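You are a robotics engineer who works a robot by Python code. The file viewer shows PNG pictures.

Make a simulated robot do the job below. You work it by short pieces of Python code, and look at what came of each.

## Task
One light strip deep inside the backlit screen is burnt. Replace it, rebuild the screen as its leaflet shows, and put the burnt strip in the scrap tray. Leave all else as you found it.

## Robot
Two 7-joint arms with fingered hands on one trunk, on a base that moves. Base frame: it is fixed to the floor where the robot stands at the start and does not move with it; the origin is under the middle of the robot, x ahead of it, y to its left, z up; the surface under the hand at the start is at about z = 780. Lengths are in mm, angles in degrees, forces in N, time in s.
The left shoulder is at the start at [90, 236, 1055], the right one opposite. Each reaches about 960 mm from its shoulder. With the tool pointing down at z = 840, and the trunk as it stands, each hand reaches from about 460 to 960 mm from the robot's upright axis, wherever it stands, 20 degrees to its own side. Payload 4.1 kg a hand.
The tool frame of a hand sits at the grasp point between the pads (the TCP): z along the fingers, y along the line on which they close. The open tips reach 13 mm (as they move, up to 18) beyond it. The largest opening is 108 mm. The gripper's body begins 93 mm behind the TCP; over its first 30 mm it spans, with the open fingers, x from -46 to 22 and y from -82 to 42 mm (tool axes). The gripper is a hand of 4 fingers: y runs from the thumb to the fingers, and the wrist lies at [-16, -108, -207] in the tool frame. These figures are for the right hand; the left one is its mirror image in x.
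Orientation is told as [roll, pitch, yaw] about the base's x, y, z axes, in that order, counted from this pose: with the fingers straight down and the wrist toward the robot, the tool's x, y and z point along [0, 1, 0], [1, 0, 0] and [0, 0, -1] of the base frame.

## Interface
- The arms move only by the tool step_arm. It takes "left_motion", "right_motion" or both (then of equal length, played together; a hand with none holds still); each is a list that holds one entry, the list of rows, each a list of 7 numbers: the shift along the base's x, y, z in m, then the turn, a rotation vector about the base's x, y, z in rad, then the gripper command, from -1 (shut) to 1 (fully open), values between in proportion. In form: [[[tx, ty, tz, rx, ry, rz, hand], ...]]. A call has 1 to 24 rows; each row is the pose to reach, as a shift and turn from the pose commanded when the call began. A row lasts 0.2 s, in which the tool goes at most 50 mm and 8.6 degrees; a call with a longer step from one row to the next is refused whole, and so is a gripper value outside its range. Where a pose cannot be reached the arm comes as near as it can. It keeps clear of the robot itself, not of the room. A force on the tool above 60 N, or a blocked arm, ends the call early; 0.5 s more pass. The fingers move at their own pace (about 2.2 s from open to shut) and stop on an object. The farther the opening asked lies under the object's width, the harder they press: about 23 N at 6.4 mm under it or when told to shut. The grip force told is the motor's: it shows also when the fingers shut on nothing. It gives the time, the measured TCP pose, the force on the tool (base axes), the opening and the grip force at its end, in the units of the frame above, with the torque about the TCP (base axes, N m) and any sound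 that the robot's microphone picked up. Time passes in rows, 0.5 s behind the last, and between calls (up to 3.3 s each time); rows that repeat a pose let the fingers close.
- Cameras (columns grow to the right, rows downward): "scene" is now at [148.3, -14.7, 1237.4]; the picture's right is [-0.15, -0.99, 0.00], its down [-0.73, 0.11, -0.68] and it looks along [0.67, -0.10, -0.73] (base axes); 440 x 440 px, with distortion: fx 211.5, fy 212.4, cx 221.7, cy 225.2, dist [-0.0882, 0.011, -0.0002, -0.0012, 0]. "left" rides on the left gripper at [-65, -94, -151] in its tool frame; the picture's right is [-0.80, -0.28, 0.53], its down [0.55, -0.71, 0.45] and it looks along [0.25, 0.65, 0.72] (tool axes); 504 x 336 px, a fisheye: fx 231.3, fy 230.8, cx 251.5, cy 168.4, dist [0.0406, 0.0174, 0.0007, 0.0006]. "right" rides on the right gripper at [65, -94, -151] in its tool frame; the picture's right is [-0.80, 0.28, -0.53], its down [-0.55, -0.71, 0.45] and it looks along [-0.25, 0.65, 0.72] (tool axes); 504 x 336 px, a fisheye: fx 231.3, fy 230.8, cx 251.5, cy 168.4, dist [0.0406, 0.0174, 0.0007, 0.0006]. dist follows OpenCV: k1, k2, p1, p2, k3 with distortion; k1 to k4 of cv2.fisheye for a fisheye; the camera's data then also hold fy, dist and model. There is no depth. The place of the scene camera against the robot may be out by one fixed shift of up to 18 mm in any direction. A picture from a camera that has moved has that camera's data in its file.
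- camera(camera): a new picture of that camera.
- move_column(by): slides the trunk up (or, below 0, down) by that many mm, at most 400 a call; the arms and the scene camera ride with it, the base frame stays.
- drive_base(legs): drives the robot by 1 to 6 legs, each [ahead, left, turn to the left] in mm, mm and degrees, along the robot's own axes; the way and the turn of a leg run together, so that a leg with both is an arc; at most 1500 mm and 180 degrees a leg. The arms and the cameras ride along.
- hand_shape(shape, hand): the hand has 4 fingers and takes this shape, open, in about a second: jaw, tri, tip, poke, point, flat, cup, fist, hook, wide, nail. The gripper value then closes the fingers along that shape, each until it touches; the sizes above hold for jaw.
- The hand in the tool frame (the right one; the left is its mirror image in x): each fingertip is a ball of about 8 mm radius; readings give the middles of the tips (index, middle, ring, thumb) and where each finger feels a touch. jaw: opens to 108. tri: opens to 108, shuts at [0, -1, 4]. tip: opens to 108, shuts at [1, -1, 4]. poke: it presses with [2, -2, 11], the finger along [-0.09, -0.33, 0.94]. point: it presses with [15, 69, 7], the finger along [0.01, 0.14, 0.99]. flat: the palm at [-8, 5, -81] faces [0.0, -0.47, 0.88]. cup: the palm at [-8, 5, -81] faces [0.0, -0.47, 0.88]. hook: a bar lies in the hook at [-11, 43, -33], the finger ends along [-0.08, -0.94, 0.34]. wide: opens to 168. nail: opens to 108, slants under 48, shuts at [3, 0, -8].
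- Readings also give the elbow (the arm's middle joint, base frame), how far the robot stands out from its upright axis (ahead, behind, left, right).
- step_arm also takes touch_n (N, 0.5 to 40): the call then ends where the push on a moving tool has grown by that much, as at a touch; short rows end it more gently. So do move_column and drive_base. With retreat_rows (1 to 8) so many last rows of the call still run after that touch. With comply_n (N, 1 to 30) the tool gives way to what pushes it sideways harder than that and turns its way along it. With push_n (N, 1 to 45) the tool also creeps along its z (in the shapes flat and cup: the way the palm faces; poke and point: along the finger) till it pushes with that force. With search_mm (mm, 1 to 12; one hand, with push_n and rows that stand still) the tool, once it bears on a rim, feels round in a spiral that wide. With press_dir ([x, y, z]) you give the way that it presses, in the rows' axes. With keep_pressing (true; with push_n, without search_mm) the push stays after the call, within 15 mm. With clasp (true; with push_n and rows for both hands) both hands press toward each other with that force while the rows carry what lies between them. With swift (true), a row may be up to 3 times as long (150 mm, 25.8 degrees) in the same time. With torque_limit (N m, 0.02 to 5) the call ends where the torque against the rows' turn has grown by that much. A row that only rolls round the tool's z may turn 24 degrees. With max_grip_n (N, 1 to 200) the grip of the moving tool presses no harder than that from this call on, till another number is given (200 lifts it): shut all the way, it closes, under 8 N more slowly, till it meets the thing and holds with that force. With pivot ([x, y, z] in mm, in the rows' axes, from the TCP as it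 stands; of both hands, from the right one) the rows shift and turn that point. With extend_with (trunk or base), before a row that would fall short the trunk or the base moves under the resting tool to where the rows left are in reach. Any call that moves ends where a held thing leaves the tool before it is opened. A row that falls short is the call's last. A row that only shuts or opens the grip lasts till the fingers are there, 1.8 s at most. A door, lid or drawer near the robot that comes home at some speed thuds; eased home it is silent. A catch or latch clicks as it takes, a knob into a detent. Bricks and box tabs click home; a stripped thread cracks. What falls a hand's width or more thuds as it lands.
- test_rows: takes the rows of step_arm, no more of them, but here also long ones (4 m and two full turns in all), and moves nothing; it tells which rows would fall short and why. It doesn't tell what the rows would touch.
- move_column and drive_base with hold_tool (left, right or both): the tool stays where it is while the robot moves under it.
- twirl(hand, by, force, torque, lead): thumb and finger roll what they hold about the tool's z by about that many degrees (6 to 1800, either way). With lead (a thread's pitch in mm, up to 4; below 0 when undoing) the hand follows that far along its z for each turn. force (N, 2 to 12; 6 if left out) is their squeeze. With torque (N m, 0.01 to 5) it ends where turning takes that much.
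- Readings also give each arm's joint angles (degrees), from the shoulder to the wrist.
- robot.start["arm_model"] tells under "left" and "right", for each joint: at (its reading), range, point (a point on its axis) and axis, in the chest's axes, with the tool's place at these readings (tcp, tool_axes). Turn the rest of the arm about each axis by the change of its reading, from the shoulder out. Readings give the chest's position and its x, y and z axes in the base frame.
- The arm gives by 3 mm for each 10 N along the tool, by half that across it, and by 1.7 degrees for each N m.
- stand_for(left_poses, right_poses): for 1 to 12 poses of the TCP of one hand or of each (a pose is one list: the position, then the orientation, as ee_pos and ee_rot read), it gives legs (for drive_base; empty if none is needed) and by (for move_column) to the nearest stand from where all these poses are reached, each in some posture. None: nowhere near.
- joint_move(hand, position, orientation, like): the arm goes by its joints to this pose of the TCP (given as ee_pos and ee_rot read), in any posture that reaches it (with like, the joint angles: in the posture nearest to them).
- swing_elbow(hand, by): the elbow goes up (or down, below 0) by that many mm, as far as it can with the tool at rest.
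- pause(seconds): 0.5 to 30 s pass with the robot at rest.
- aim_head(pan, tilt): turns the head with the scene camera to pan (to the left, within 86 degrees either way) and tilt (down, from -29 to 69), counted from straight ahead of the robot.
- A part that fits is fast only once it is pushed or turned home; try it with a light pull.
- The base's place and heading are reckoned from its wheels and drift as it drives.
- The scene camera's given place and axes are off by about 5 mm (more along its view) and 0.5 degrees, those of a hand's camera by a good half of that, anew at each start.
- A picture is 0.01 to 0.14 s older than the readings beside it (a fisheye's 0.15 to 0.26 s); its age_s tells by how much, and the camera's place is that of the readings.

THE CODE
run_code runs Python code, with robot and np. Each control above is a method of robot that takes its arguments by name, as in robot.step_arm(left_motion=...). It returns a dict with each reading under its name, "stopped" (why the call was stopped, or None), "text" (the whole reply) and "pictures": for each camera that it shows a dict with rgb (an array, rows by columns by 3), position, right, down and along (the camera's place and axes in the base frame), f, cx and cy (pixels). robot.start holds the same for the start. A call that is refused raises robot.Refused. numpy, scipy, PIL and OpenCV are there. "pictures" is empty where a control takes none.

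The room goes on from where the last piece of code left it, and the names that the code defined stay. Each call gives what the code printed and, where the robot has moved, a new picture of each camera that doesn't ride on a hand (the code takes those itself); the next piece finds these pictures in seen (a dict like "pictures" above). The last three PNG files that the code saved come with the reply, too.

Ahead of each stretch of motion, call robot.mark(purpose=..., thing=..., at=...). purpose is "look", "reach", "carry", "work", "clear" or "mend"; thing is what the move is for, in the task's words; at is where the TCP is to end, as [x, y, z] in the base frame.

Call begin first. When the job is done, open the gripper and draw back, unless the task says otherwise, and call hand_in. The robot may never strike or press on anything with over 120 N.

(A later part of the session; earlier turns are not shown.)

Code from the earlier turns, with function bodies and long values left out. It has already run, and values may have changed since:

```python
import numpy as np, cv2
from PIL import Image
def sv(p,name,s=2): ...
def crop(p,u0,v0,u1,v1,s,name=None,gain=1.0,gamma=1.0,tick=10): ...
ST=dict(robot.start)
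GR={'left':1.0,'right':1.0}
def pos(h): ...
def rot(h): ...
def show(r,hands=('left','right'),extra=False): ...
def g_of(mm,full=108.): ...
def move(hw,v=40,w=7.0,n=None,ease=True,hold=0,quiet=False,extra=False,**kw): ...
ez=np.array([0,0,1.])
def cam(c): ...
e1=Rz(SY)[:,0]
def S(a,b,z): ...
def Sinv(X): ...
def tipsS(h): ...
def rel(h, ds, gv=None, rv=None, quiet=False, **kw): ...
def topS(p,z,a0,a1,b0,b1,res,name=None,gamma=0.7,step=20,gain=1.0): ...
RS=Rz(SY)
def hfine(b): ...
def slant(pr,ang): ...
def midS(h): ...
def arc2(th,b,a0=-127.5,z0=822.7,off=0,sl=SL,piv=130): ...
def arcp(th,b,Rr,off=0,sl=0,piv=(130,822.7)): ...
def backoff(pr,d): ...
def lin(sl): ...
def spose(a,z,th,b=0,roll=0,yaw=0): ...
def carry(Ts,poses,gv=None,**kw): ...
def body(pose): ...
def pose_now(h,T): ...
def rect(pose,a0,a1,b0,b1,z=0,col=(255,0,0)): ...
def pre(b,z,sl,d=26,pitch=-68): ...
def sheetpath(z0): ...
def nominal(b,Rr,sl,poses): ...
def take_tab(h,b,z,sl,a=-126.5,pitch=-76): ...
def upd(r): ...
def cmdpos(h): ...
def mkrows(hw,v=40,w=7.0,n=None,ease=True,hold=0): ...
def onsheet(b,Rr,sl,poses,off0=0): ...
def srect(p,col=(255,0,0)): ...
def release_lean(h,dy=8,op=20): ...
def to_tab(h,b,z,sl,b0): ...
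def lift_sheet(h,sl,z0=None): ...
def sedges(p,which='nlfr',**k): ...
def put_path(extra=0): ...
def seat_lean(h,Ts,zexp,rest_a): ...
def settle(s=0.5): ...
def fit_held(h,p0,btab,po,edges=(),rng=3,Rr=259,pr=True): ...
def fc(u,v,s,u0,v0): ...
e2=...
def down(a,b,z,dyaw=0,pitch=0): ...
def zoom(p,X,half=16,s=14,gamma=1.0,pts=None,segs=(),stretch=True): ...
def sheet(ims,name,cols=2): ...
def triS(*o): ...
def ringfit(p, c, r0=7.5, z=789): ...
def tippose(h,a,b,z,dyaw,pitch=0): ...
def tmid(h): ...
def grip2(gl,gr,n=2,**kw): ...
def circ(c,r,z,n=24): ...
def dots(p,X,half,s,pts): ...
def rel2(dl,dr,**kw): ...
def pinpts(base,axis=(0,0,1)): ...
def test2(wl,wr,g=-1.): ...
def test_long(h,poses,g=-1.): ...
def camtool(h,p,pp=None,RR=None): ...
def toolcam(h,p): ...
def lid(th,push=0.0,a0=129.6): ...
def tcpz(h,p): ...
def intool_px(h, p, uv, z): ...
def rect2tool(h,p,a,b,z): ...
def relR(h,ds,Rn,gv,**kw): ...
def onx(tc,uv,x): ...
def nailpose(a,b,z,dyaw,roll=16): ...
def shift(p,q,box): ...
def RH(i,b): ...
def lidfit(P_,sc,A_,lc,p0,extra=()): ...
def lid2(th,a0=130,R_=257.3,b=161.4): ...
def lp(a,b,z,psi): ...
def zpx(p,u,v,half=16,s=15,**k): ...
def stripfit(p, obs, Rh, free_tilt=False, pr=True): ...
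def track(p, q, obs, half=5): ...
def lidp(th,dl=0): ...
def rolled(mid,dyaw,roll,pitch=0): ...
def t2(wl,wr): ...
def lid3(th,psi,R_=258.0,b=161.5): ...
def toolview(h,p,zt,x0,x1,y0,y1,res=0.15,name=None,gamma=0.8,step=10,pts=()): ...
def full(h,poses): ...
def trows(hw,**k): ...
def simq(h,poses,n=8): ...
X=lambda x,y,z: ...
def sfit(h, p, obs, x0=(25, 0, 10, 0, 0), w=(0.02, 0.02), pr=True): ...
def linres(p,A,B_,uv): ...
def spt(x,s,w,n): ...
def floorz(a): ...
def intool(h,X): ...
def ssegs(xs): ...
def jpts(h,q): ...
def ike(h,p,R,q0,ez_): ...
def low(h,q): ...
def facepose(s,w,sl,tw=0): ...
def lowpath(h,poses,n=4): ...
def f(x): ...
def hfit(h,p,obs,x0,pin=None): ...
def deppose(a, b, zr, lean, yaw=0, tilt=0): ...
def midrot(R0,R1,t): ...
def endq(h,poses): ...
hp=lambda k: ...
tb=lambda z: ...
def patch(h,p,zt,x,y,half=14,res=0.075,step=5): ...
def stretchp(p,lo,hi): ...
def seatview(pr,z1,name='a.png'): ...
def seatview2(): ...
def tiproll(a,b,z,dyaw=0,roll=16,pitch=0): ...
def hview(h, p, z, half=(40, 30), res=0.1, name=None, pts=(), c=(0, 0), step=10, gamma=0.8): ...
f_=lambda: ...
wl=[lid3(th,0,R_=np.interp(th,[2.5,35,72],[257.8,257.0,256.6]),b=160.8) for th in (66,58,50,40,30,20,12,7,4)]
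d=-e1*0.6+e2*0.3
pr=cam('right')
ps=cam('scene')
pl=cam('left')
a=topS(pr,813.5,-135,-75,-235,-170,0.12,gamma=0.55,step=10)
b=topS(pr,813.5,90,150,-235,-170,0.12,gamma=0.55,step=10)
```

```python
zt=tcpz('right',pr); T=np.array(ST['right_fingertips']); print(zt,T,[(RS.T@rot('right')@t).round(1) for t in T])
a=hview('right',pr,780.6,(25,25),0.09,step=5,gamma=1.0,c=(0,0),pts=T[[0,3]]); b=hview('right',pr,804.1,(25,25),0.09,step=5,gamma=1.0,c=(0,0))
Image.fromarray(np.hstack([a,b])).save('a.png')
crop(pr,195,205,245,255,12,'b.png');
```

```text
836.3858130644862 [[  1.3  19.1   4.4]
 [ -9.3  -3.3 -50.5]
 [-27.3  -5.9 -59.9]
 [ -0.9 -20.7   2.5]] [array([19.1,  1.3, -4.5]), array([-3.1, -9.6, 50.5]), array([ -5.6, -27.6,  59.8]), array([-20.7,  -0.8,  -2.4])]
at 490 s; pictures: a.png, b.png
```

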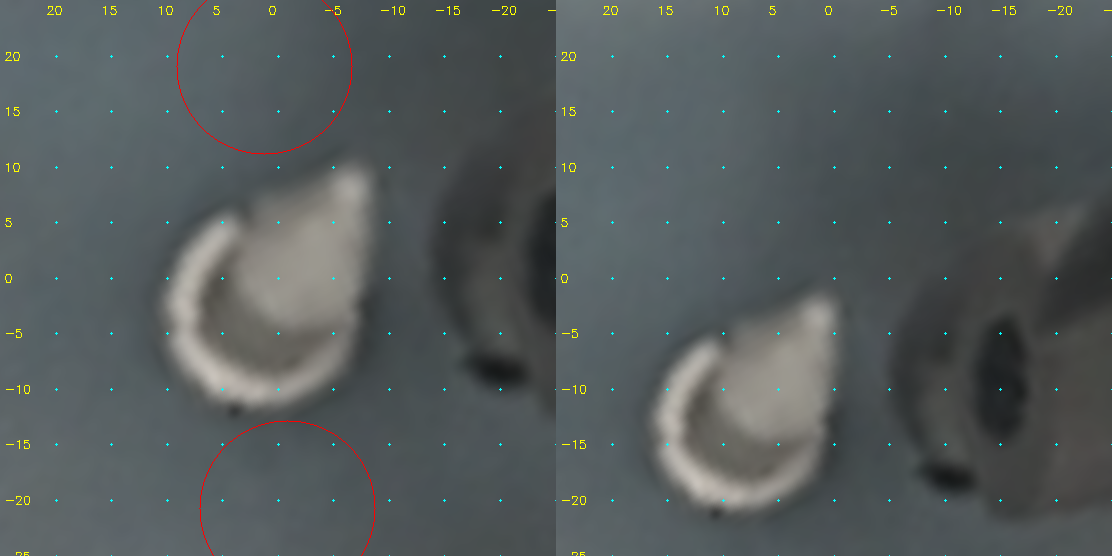

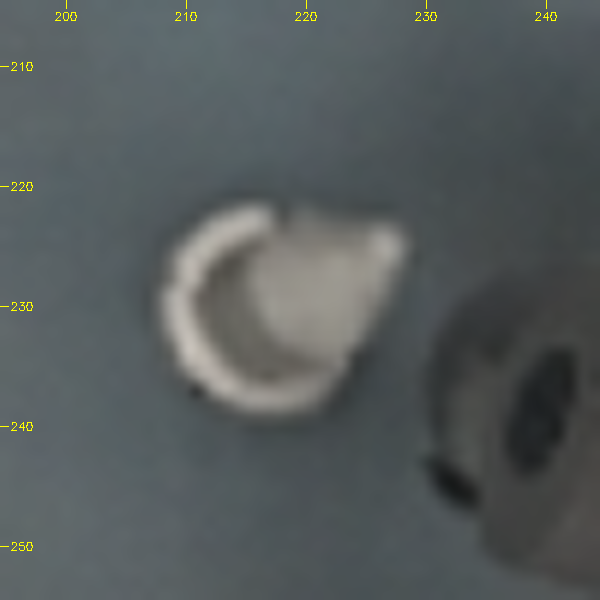

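```python
d=-e1*2.3+e2*0.9
dr=[d*.5-ez*5,d-ez*13,d-ez*22,d-ez*30,d-ez*36,d-ez*40,d-ez*42.3,d-ez*42.3,d-ez*42.3]
zl=rot('left')[:,2]; dl=[-zl*k+ez*0 for k in (0,0,0,3,10,20,30,34,34)]; gl=[g_of(k) for k in (6,12,15,16,16,16,16,16,16)]
robot.mark(purpose='reach',thing='support pin',at=[float(k) for k in pos('right')+dr[-1]])
r=upd(robot.step_arm(left_motion=[[[*map(float,k/1000),0,0,0,g] for k,g in zip(dl,gl)]],right_motion=[[[*map(float,k/1000),0,0,0,g_of(22)] for k in dr]])); GR['left']=gl[-1]; GR['right']=g_of(22); show(r)
pr=cam('right'); zt=tcpz('right',pr); T=np.array(ST['right_fingertips']); print(zt,T,tipsS('left'))
a=hview('right',pr,780.6,(25,25),0.09,step=5,gamma=1.0,c=(0,0),pts=T[[0,3]]); b=hview('right',pr,804.1,(25,25),0.09,step=5,gamma=1.0,c=(0,0))
Image.fromarray(np.hstack([a,b])).save('a.png')
```

```text
t 492.4 stopped: None
  left [422.2, 112.6, 824.8] [-12.9, -75.2, 2.4] F [0.2, 0.0, -0.8] T [-0.03, -0.03, 0.0] open 15.6 gf 0.0
  right [628.3, -349.6, 794.7] [0.3, 0.3, 3.3] F [0.9, 0.0, -0.3] T [0.03, 0.01, -0.02] open 24.5 gf 0.0
  * left joints allow a turn about the tool's z of : [240.0, -50.0]
  * right joints allow a turn about the tool's z of : [140.0, -130.0]
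  * stops so far : 1
794.6358130644862 [[  1.   17.7   3.5]
 [ -8.6  -3.5 -50.5]
 [-27.1  -8.4 -60.3]
 [ -0.1 -20.5   2.6]] [[-158.5  158.9  838.9]
 [-153.   178.4  838.8]
 [-214.9  209.9  832.3]
 [-165.4  168.9  808.4]]
at 492 s; pictures: scene, a.png
```

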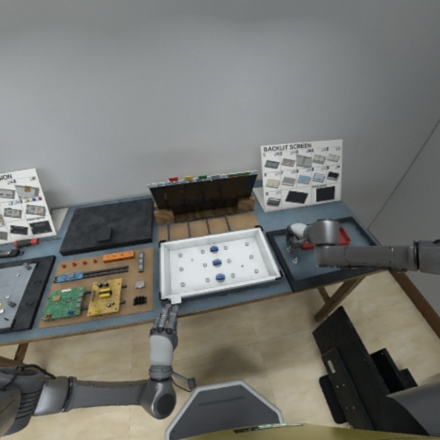

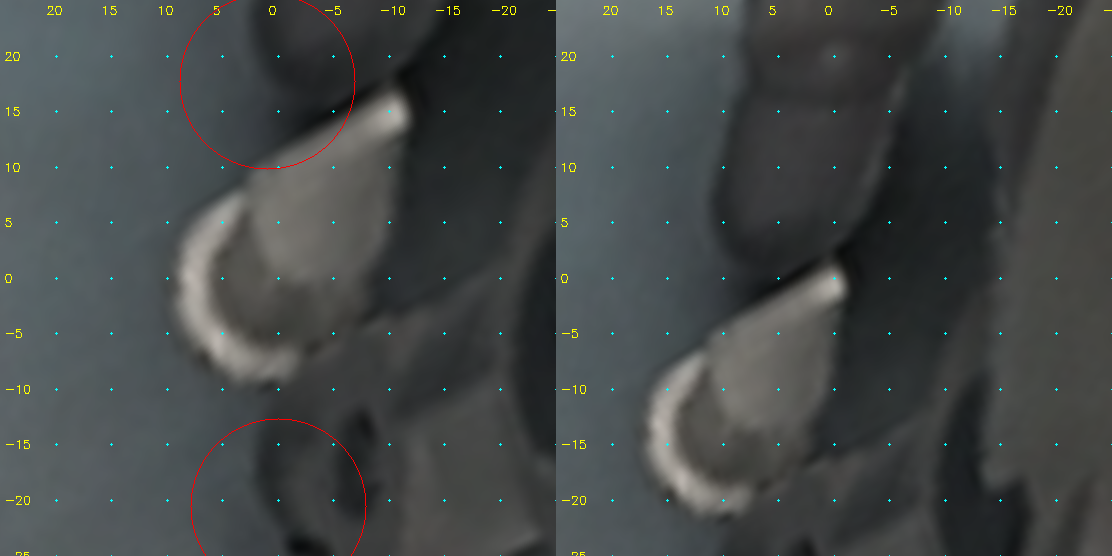

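```python
d=-e2*0.2
r=rel('right',[d-ez*1.2,d-ez*2.2,d-ez*2.2,d-ez*2.2,d-ez*2.2,d-ez*2.2],gv=[g_of(22),g_of(22),g_of(22),-1,-1,-1],max_grip_n=6); print(f_())
pr=cam('right'); zt=tcpz('right',pr); T=np.array(ST['right_fingertips']); print(zt,T)
def pinview(z0,name='a.png'):
    a=hview('right',pr,z0+1.3,(25,25),0.09,step=5,gamma=0.9,c=(0,0),pts=T[[0,3]]); b=hview('right',pr,z0+24.8,(25,25),0.09,step=5,gamma=0.9,c=(0,0))
    Image.fromarray(np.hstack([a,b])).save(name)
pinview(779.3)
```

```text
t 494.7 stopped: None
  right [627.9, -349.1, 793.7] [0.2, 0.0, 3.4] F [1.1, -0.4, 3.3] T [0.0, -0.02, -0.01] open 5.3 gf 5.9
  * left_mean force : [-0.17, 0.07, 0.2]
  * right_mean force : [1.28, 0.18, 3.65]
  * right_touch : [[4.1, 7.9, 7.2], None, None, [4.0, -4.7, 2.3]]
  * right joints allow a turn about the tool's z of : [150.0, -130.0]
  * stops so far : 1
[[  24.7 -301.5  788.3]
 [  10.2 -312.5  850.4]
 [   6.9 -330.3  858.2]
 [   3.3 -302.2  790.4]]
([array([10.3,  1.6, -5.4]), array([-11.1,   0.9,  -3.3])], [array([ 7.9,  4.1, -7.2]), None, None, array([-4.7,  4. , -2.3])])
794.4870138008421 [[  1.6  10.3   5.4]
 [ -9.2  -4.2 -56.7]
 [-26.9  -7.5 -64.6]
 [  0.9 -11.1   3.3]]
at 495 s; pictures: scene, a.png
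```

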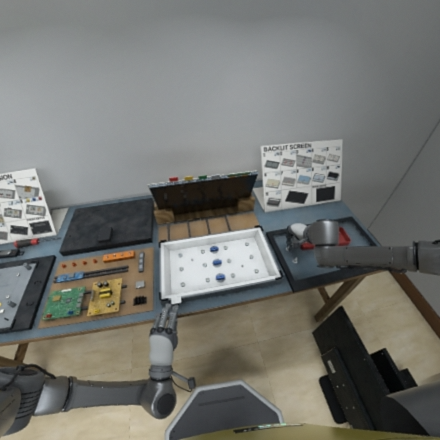

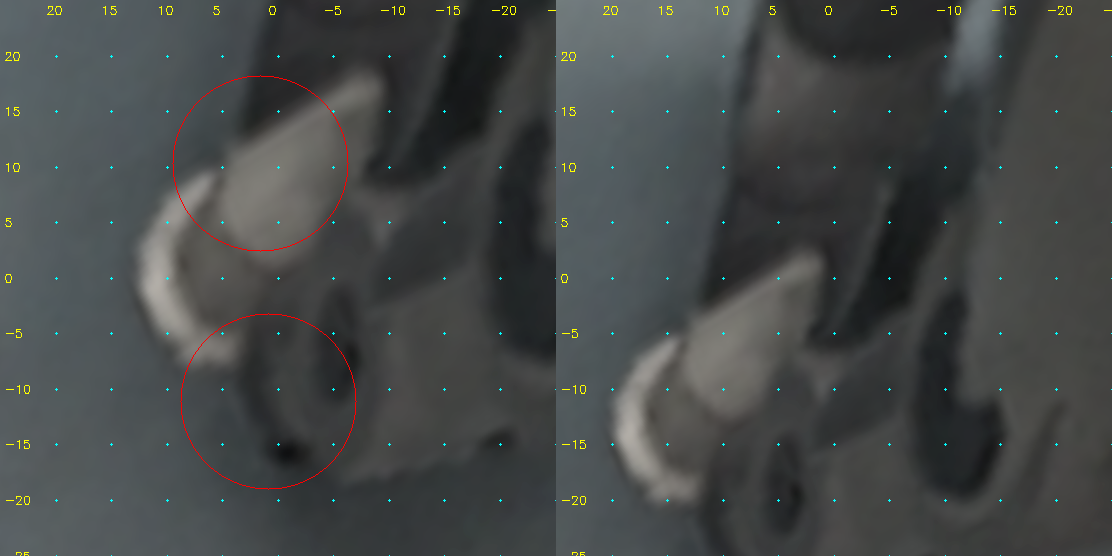

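```python
robot.mark(purpose='mend',thing='support pin (re-centre the pinch)',at=[float(k) for k in pos('right')])
r=rel('right',[ez*0.8,ez*1.2,ez*1.2,ez*1.2],gv=[g_of(15),g_of(20),g_of(20),g_of(20)]); print(f_())
pr=cam('right'); zt=tcpz('right',pr); T=np.array(ST['right_fingertips']); print(zt,T)
pinview(779.3)
# earlier successful pin grips, for comparison
names=[k for k,v in globals().items() if isinstance(v,dict) and 'rgb' in v and k.startswith('B')]
for k in names:
    p=globals()[k]; q=Sinv(p['position'])
    if abs(q[2]-950)<15: print(k,q.round(0),end='; ')
```

```text
t 497.0 stopped: None
  right [627.0, -348.5, 793.1] [0.3, 0.3, 3.2] F [-0.4, 0.7, 0.5] T [0.02, -0.02, -0.04] open 18.9 gf 0.0
  * left_mean force : [0.11, 0.08, -0.05]
  * right_mean force : [-0.07, -0.07, -0.25]
  * right joints allow a turn about the tool's z of : [150.0, -130.0]
  * stops so far : 1
[[  29.6 -301.7  789.4]
 [   8.6 -311.7  845.9]
 [   5.7 -329.4  855.5]
 [  -0.6 -302.3  790.8]]
([array([16.1,  0.8, -3.7]), array([-14.1,   0.2,  -2.3])], [])
792.8858130644862 [[  0.8  16.1   3.6]
 [ -9.   -5.2 -52.8]
 [-26.6  -8.1 -62.5]
 [  0.1 -14.1   2.4]]
B2 [-132.  -65.  953.]; B3 [-135.  -64.  954.]; B4 [-135.  -63.  953.]; B5 [-134.  -63.  953.]; B7 [-149. -264.  958.]; B8 [-149. -263.  947.]; B12 [-69. 110. 953.]; B13 [-69. 110. 951.]; B14 [-69. 111. 964.]; B15 [ -91. -267.  951.]; B16 [ -91. -266.  943.]; B21 [-86.  61. 948.]; B22 [-85.  61. 947.]; B23 [-85.  62. 960.]; B24 [-117.   35.  947.]; B25 [-85. 159. 961.]; B26 [-87. 140. 950.]; B28 [-85. 140. 947.]; B31 [-83. 161. 949.]; B33 [-84. 159. 943.]; B34 [-89. 180. 943.]; B37 [-90. 181. 946.]; B39 [-64.  59. 960.]; B40 [-64.  60. 946.]; B41 [-65.  60. 956.]; B42 [-65.  59. 955.]; B45 [ -60. -430.  959.]; B52 [118. 148. 954.]; B53 [119.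 148. 954.]; B54 [116. 146. 962.]; B55 [116. 147. 962.];
at 497 s; pictures: scene, a.png
```

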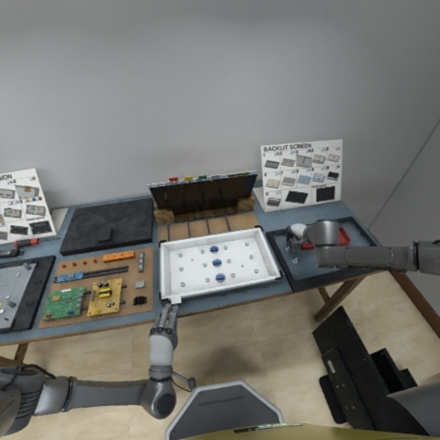

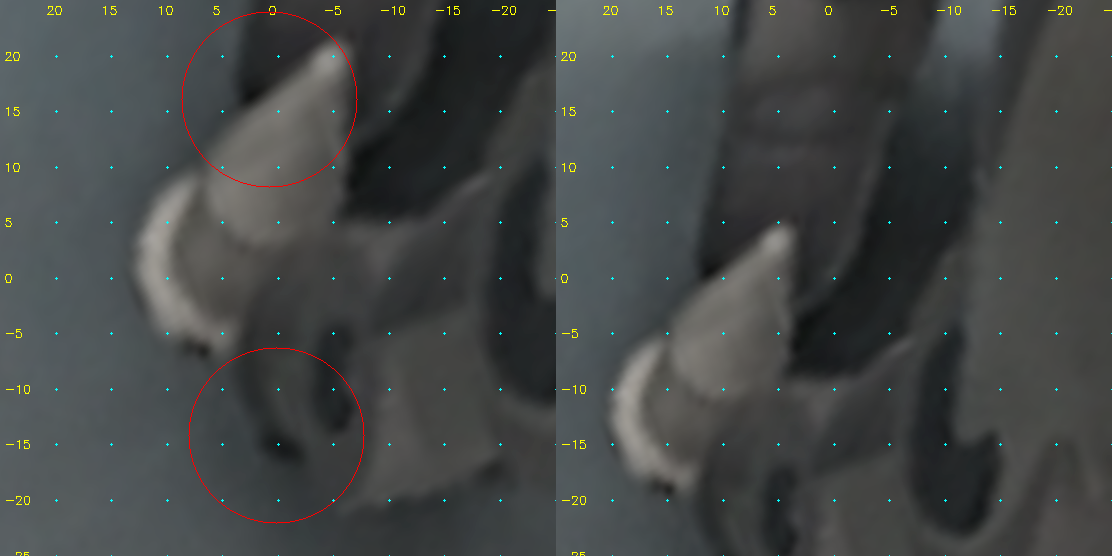

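```python
pr=cam('right')
ims=[]
for k in ('B3','B4','B5','B7','B12','B13','B14','B15'):
    p=globals()[k]; im=toolview('right',p,11.5,-16,20,-20,26,0.13,step=5,gamma=0.9); cv2.putText(im,k,(200,340),0,0.7,(0,255,0),2); ims.append(im)
Image.fromarray(np.vstack([np.hstack(ims[:4]),np.hstack(ims[4:])])).save('a.png')
toolview('right',pr,12.3,-16,20,-20,26,0.08,'b.png',step=5,gamma=0.8);
```

```text
at 497 s; pictures: a.png, b.png
```

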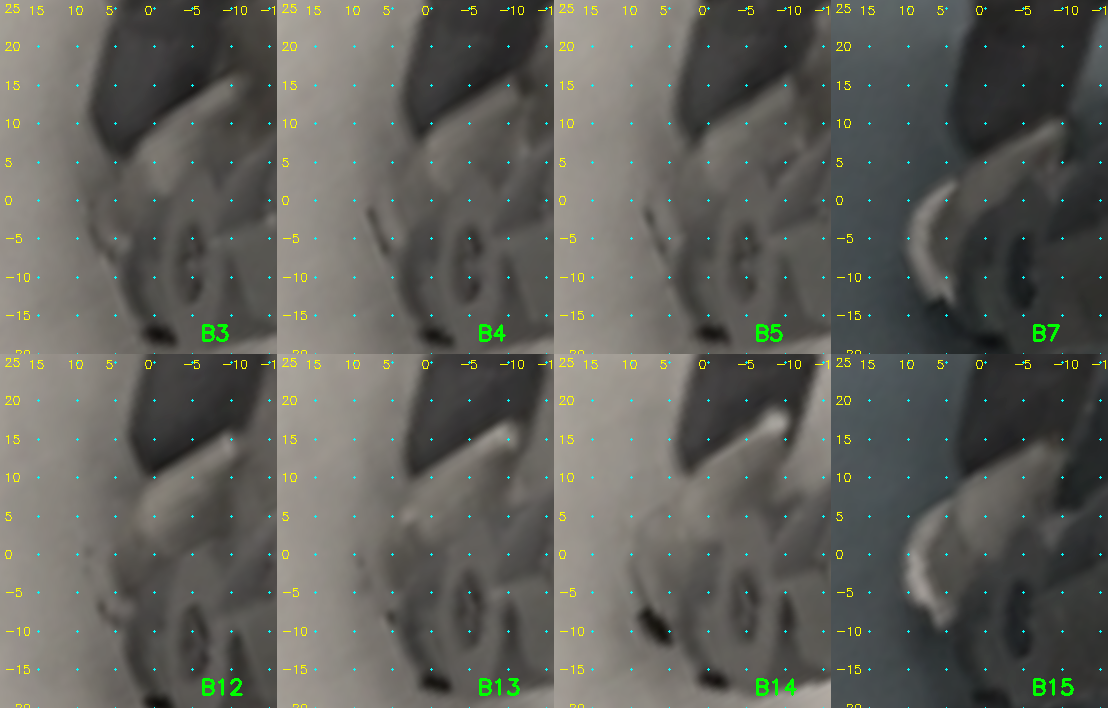

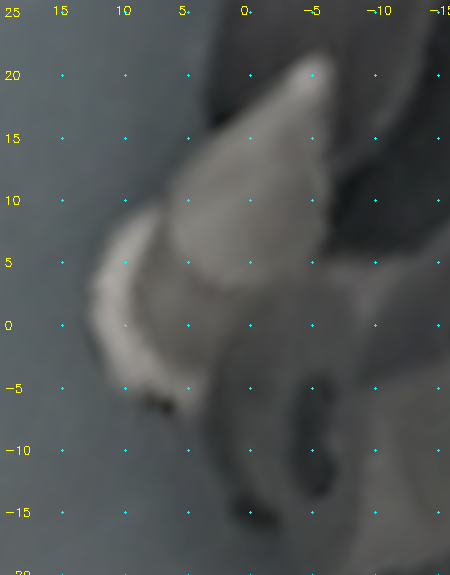

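```python
d=e2*3.2+e1*1.5
r=rel('right',[ez*1.0,ez*1.2+d*.5,ez*1.2+d,ez*1.2+d,ez*1.2+d],gv=[g_of(24)]*5); print(f_())
pr=cam('right'); zt=tcpz('right',pr); T=np.array(ST['right_fingertips']); print(zt,T)
pinview(779.3)
```

```text
t 498.1 stopped: None
  right [630.0, -345.2, 794.9] [0.3, 0.3, 3.2] F [-0.9, -0.4, 0.5] T [-0.03, -0.02, -0.01] open 20.2 gf 0.0
  * left_mean force : [0.6, -0.09, 0.11]
  * right_mean force : [0.48, 0.02, 0.48]
  * right_touch : [[2.1, 22.3, 14.6], None, None, None]
  * right joints allow a turn about the tool's z of : [150.0, -130.0]
  * stops so far : 1
[[  37.6 -298.9  789.7]
 [  12.7 -308.6  846.1]
 [   8.6 -327.1  855.1]
 [  -4.1 -300.3  791.4]]
([array([20.9,  0.4, -5.2]), array([-20.8,  -0.9,  -3.5])], [array([ 22.2,   2.1, -14.7]), None, None, None])
793.9358130644862 [[  0.5  20.9   5.1]
 [ -9.   -4.3 -51.2]
 [-27.4  -8.4 -60.3]
 [ -1.  -20.8   3.6]]
at 498 s; pictures: scene, a.png
```

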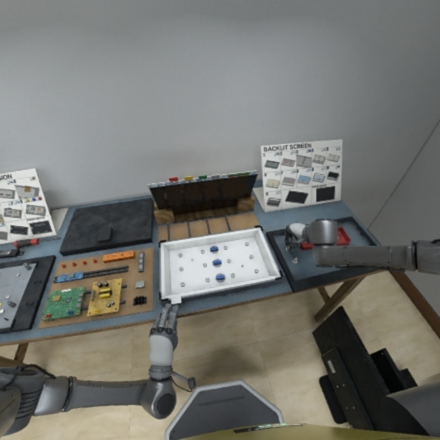

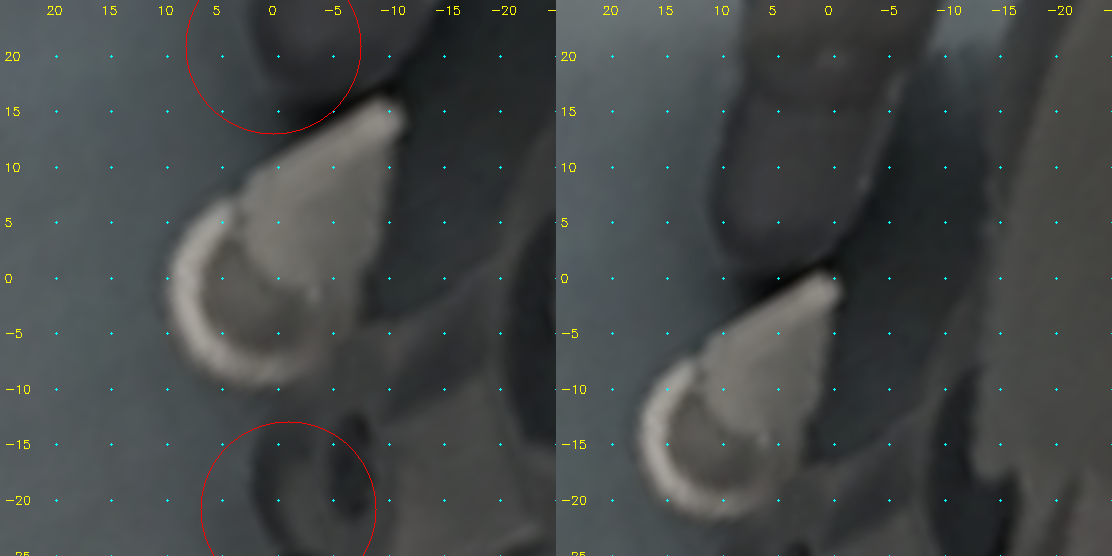

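```python
d=e2*0.3-e1*0.4+ez*0.3
r=rel('right',[d]*4,gv=[g_of(24),-1,-1,-1],max_grip_n=4); print(f_())
pr=cam('right'); zt=tcpz('right',pr); T=np.array(ST['right_fingertips']); print(zt,T)
pinview(779.3)
```

```text
t 500.0 stopped: None
  right [630.2, -344.6, 794.9] [0.3, 0.3, 3.2] F [-0.8, -0.3, 0.0] T [0.03, -0.01, -0.02] open 5.3 gf 3.1
  * left_mean force : [0.03, 0.43, 0.33]
  * right_mean force : [0.04, -0.09, -0.02]
  * right_touch : [[2.9, 4.7, 4.1], None, None, [2.1, -6.0, 2.6]]
  * right joints allow a turn about the tool's z of : [140.0, -130.0]
  * stops so far : 1
[[  27.1 -297.6  789.6]
 [  14.3 -307.7  852.8]
 [  10.  -325.8  860.5]
 [   4.2 -298.7  792. ]]
([array([10.1,  1.2, -5.3]), array([-12.8,   0.1,  -2.9])], [array([ 4.7,  2.9, -4.1]), None, None, array([-6. ,  2.1, -2.6])])
794.9858130644861 [[  1.2  10.1   5.3]
 [ -8.6  -3.  -57.9]
 [-26.7  -7.2 -65.7]
 [  0.  -12.8   3. ]]
at 500 s; pictures: scene, a.png
```

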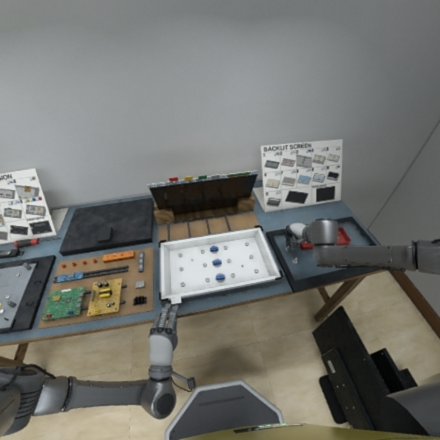

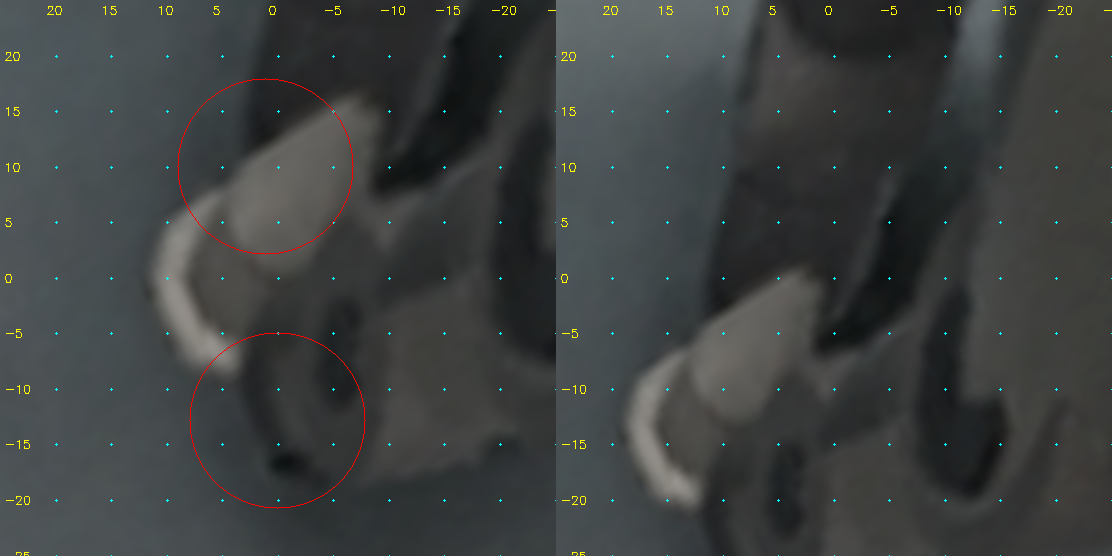

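```python
pa=pr
robot.mark(purpose='carry',thing='support pin',at=[float(k) for k in S(41,92,805)])
r=rel('right',[ez*1.2,ez*2,ez*2,ez*2]); print(f_())
pr=cam('right'); T=np.array(ST['right_fingertips'])
Image.fromarray(np.hstack([toolview('right',p,14.3,-16,20,-20,26,0.07,step=5,gamma=0.7) for p in (pa,pr)])).save('a.png')
```

```text
t 500.8 stopped: None
  right [629.1, -345.4, 796.4] [0.3, 0.3, 3.2] F [0.1, -0.3, 0.0] T [-0.03, 0.01, 0.0] open 5.9 gf 2.4
  * left_mean force : [-0.43, 0.07, -0.16]
  * right_mean force : [0.27, -0.57, -0.05]
  * right_touch : [[3.0, 4.4, 3.7], None, None, [3.3, -5.9, 3.4]]
  * right joints allow a turn about the tool's z of : [140.0, -130.0]
  * stops so far : 1
[[  25.9 -297.9  791.8]
 [  13.1 -308.4  854.3]
 [   8.9 -326.5  862. ]
 [   3.  -299.5  793.5]]
([array([10.1,  1.6, -4.6]), array([-12.8,   0.1,  -2.9])], [array([ 4.4,  3. , -3.7]), None, None, array([-5.9,  3.3, -3.4])])
at 501 s; pictures: scene, a.png
```

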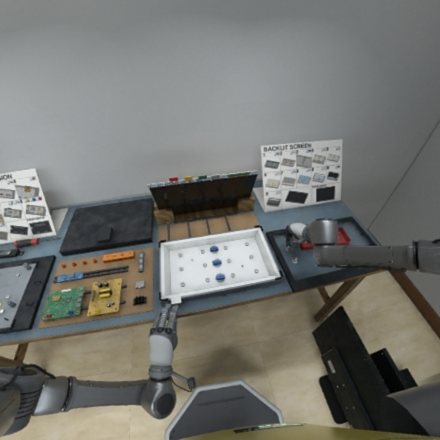

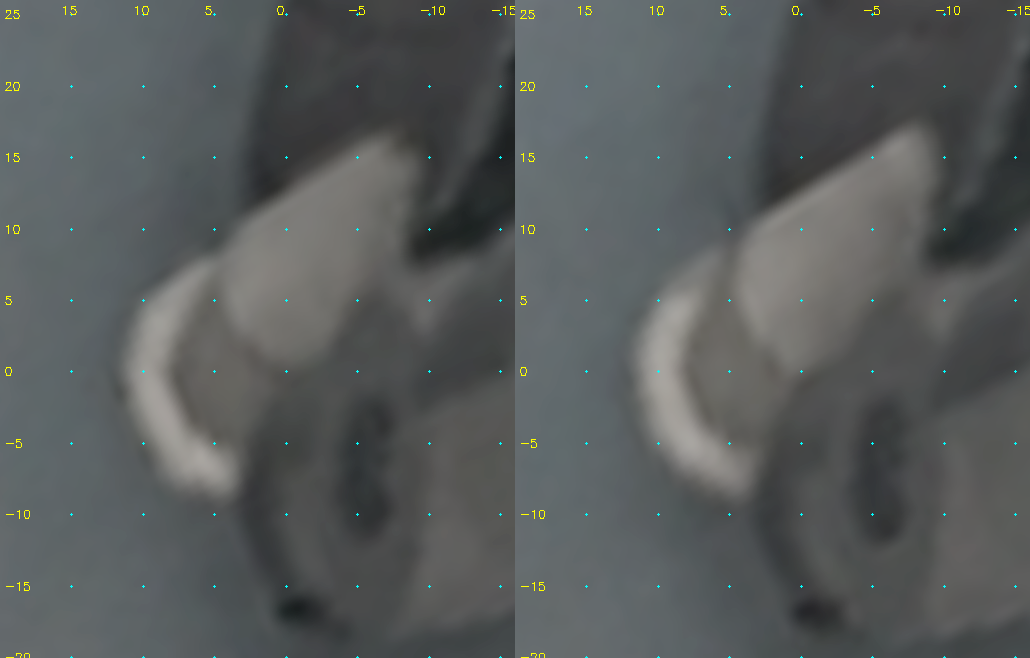

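```python
robot.mark(purpose='mend',thing='support pin (re-centre the pinch)',at=[float(k) for k in pos('right')-ez*2+e2*3.8])
d=e2*3.8+e1*0.6
r=rel('right',[-ez*1.8,-ez*1.8,-ez*1.8,-ez*1.8+d*.6,-ez*1.8+d,-ez*1.8+d,-ez*1.8+d],gv=[-1,g_of(14),g_of(21),g_of(21),g_of(21),g_of(21),g_of(21)]); print(f_())
pr=cam('right'); zt=tcpz('right',pr); T=np.array(ST['right_fingertips']); print(zt,T)
pinview(779.3)
```

```text
t 503.5 stopped: None
  right [629.5, -340.0, 794.2] [0.3, 0.3, 3.2] F [0.0, -0.8, -0.5] T [0.01, -0.02, 0.0] open 19.1 gf 0.0
  * left_mean force : [-0.25, -0.16, -0.46]
  * right_mean force : [0.38, -0.5, -0.25]
  * right joints allow a turn about the tool's z of : [140.0, -130.0]
  * stops so far : 1
[[  34.6 -294.3  789.2]
 [  13.5 -303.8  844.5]
 [   9.1 -320.8  854.5]
 [  -2.5 -294.9  790.8]]
([array([18.1, -0.1, -5. ]), array([-19. ,  -0.7,  -3.4])], [])
794.0358130644862 [[ -0.1  18.1   4.9]
 [ -9.4  -3.3 -50.3]
 [-26.4  -7.7 -60.4]
 [ -0.8 -19.    3.5]]
at 504 s; pictures: scene, a.png
```

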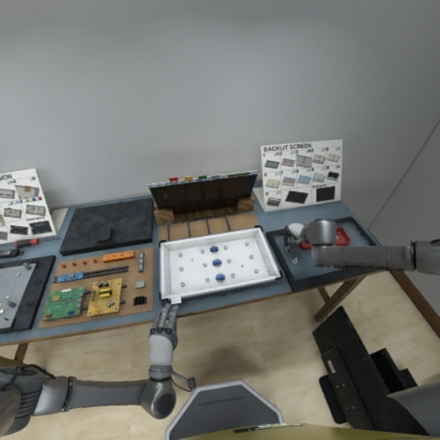

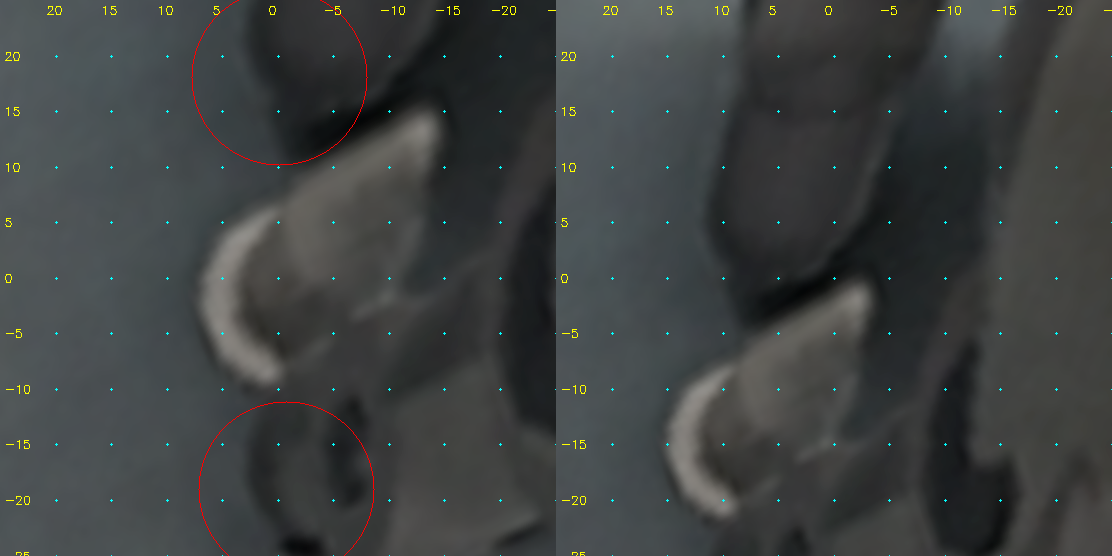

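```python
d=-e2*1.0-e1*0.4
r=rel('right',[d]*5,gv=[g_of(21),g_of(21),-1,-1,-1],max_grip_n=4); print(f_())
pr=cam('right'); zt=tcpz('right',pr); T=np.array(ST['right_fingertips']); print(zt,T)
pinview(779.3)
```

```text
t 505.5 stopped: None
  right [629.3, -341.4, 795.1] [0.3, 0.3, 3.2] F [-0.1, 0.6, 0.5] T [-0.02, -0.02, 0.04] open 8.3 gf 4.1
  * left_mean force : [-0.03, -0.11, 0.08]
  * right_mean force : [0.25, -0.05, 0.0]
  * right_touch : [[1.4, 5.6, 4.1], None, None, [1.9, -6.4, 3.5]]
  * right joints allow a turn about the tool's z of : [140.0, -130.0]
  * stops so far : 1
[[  27.6 -293.9  790.6]
 [  12.3 -304.9  853.2]
 [   8.3 -323.3  860.3]
 [   5.2 -295.6  791.9]]
([array([11.3,  1.7, -4.5]), array([-11.1,  -0. ,  -3.2])], [array([ 5.6,  1.4, -4.1]), None, None, array([-6.4,  1.9, -3.5])])
794.8858130644862 [[  1.7  11.3   4.4]
 [ -9.1  -4.2 -58.1]
 [-27.5  -8.2 -65.3]
 [ -0.1 -11.1   3.3]]
at 506 s; pictures: scene, a.png
```

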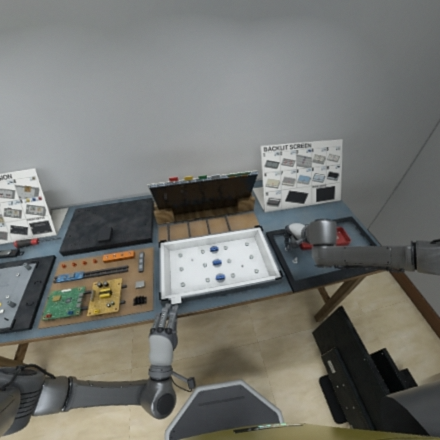

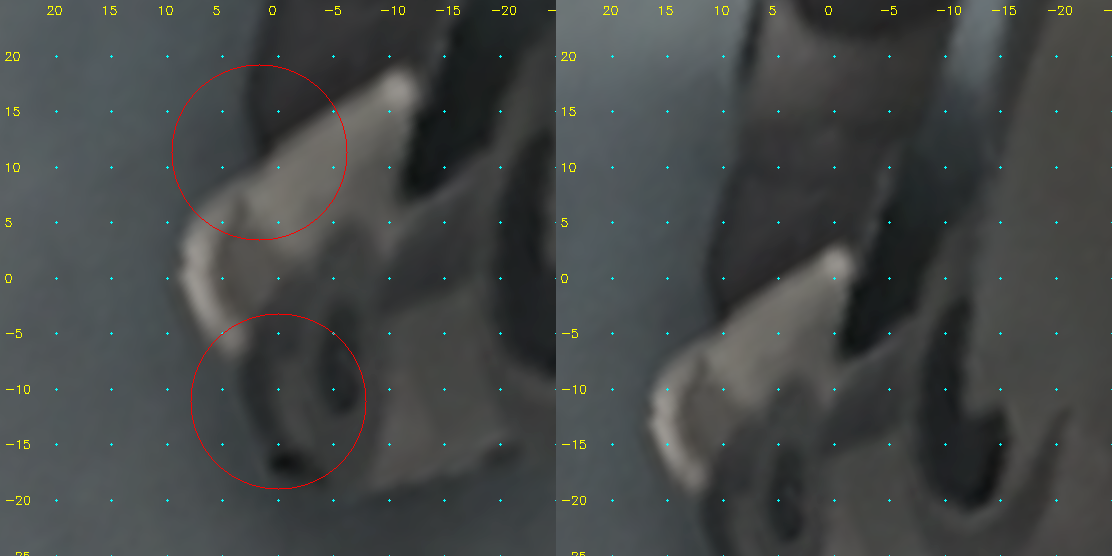

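```python
pR,RR=pos('right'),rot('right'); pa=pr
wr=[(pR+ez*20,RR),(S(20,-270,850),RR),(S(32,-60,850),RR),(S(40,75,836),RR),(S(41,92,819),RR)]
print(trows({'right':wr},v=[12,28,45,42,18],w=7))
robot.mark(purpose='carry',thing='support pin',at=[float(k) for k in S(41,92,805)])
r=move({'right':wr},v=[12,28,45,42,18],w=7,hold=2); print(f_())
pr=cam('right'); zt=tcpz('right',pr); T=np.array(ST['right_fingertips']); print(zt,Sinv(pos('right')))
def pinview2(name='a.png'):
    q=stretchp(pr,*np.percentile(pr['rgb'][195:245,205:255],(3,99.5)))
    a=hview('right',q,zt-14,(20,22),0.1,step=5,gamma=1,c=(0,0)); b=hview('right',q,zt+9.5,(20,22),0.1,step=5,gamma=1,c=(0,0)); c=hview('right',q,790,(20,22),0.1,step=5,gamma=1.6,c=(0,0))
    Image.fromarray(np.hstack([a,b,c])).save(name)
pinview2(); sv(pr,'r.png',2)
```

```text
(14, ['every row is in reach'])
t 506.9 stopped: stopped in row 5 (right hand): the held thing left the tool; the commanded pose is now the measured one
  right [629.9, -321.2, 840.0] [0.5, 0.2, 3.4] F [0.5, -0.2, 0.3] T [0.01, -0.03, -0.01] open 0.1 gf 2.9
  * right joints allow a turn about the tool's z of : [130.0, -360.0]
  * stops so far : 1
  * stopped in row 5 (right hand) : the held thing left the tool; the commanded pose is now the measured one
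([array([ 7.1,  2. , -4.9]), array([-8.1,  1.4, -3.4])], [])
840.2556634706287 [  18.08 -275.41  840.  ]
at 507 s; pictures: scene, a.png, r.png
```

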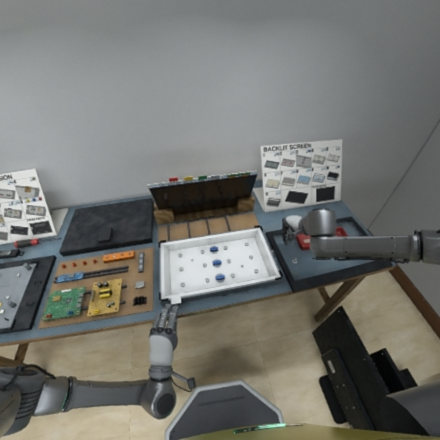

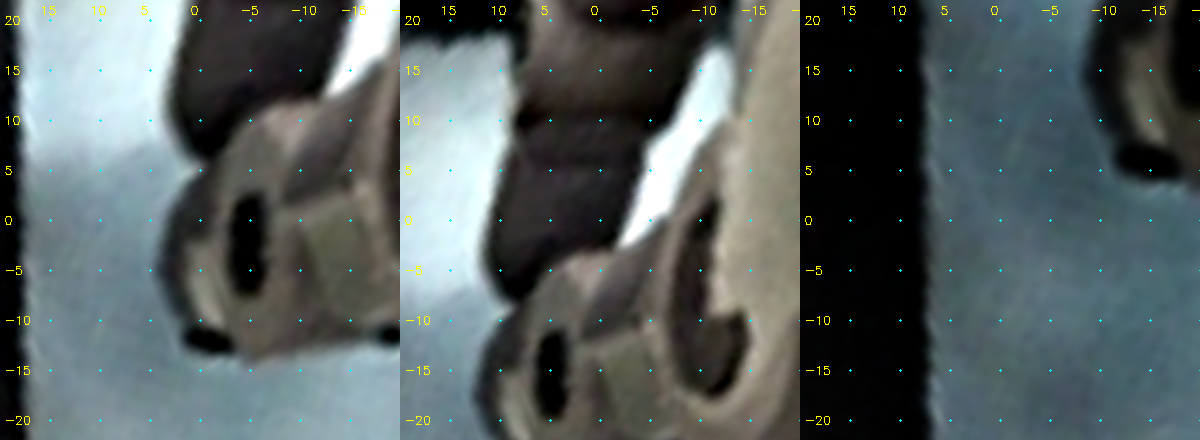

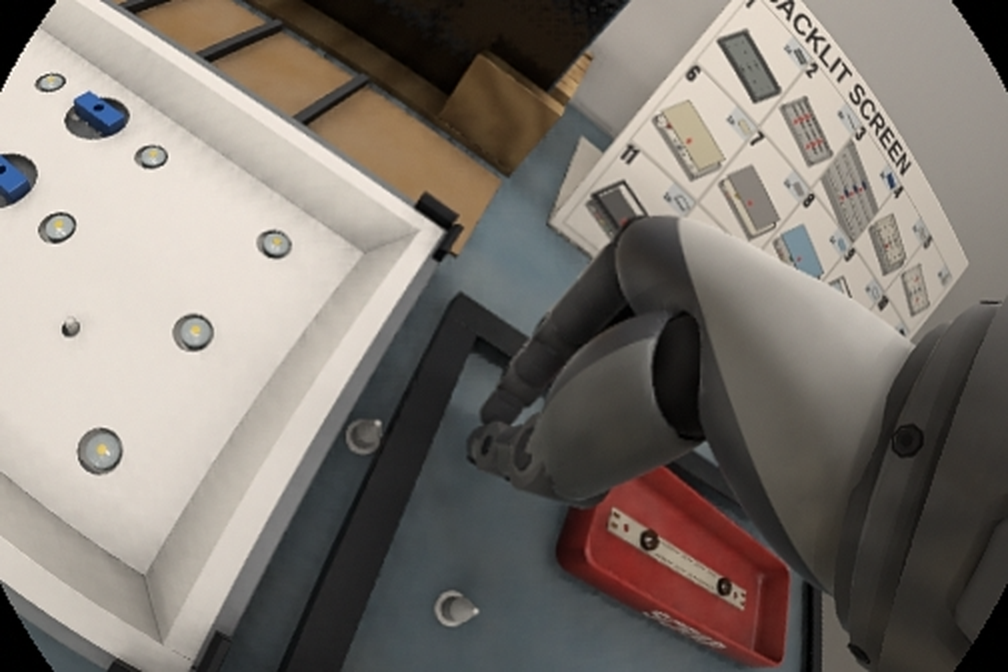

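```python
pr=cam('right'); B71=pr
a=topS(pr,780.6,-50,50,-275,-195,0.16,gamma=0.6,step=10); b=topS(pr,794,-50,50,-275,-195,0.16,gamma=0.6,step=10); c=topS(pr,812.3,-50,50,-275,-195,0.16,gamma=0.6,step=10)
Image.fromarray(np.hstack([a,b,c])).save('a.png'); print(Sinv(pr['position']))
ims=[crop(globals()[k],205,165,295,255,5,gamma=0.7) for k in ('B31','B33','B37','B40','B41','B52')]
Image.fromarray(np.vstack([np.hstack(ims[:3]),np.hstack(ims[3:])])).save('b.png')
```

```text
[ -73.31 -212.38  990.48]
at 507 s; pictures: a.png, b.png
```

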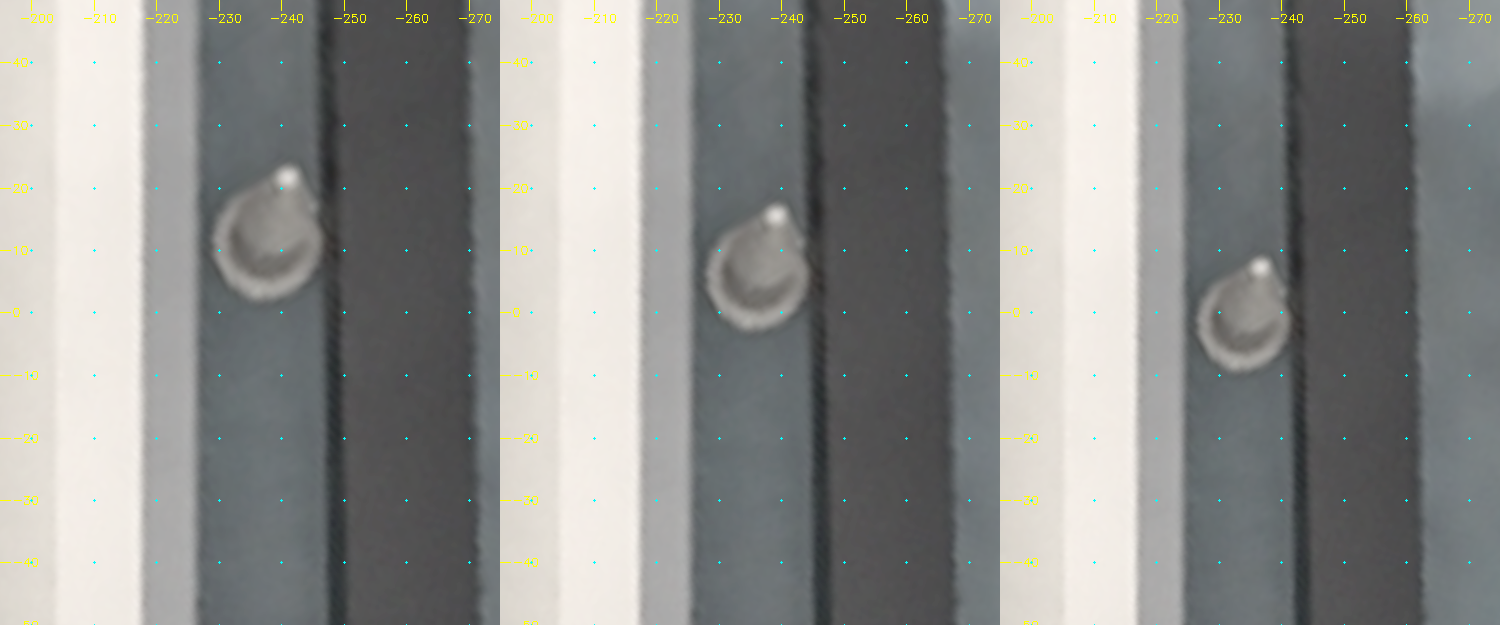

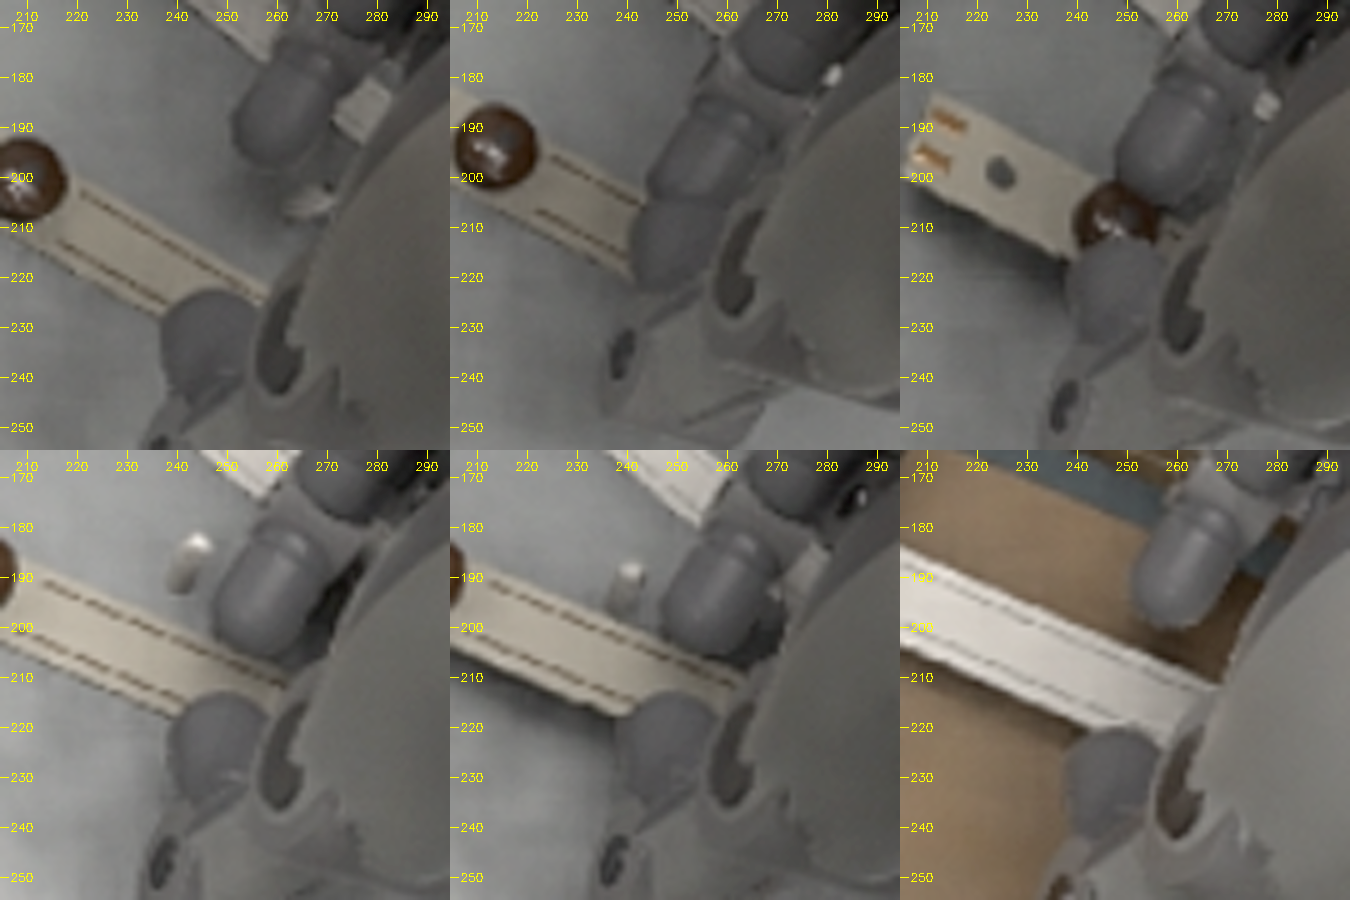

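```python
r=settle(); print(r['stopped'])
pr=cam('right'); B71=pr; ps=cam('scene')
a=topS(pr,780.6,-50,50,-270,-190,0.16,gamma=0.6,step=10); b=topS(pr,794,-50,50,-270,-190,0.16,gamma=0.6,step=10); c=topS(pr,812.3,-50,50,-270,-190,0.16,gamma=0.6,step=10)
Image.fromarray(np.hstack([a,b,c])).save('a.png'); print(Sinv(pr['position']),Sinv(pos('right'))); sv(pr,'r.png',2)
```

```text
None
[ -72.99 -212.    990.28] [  18.29 -275.32  839.8 ]
at 507 s; pictures: scene, a.png, r.png
```

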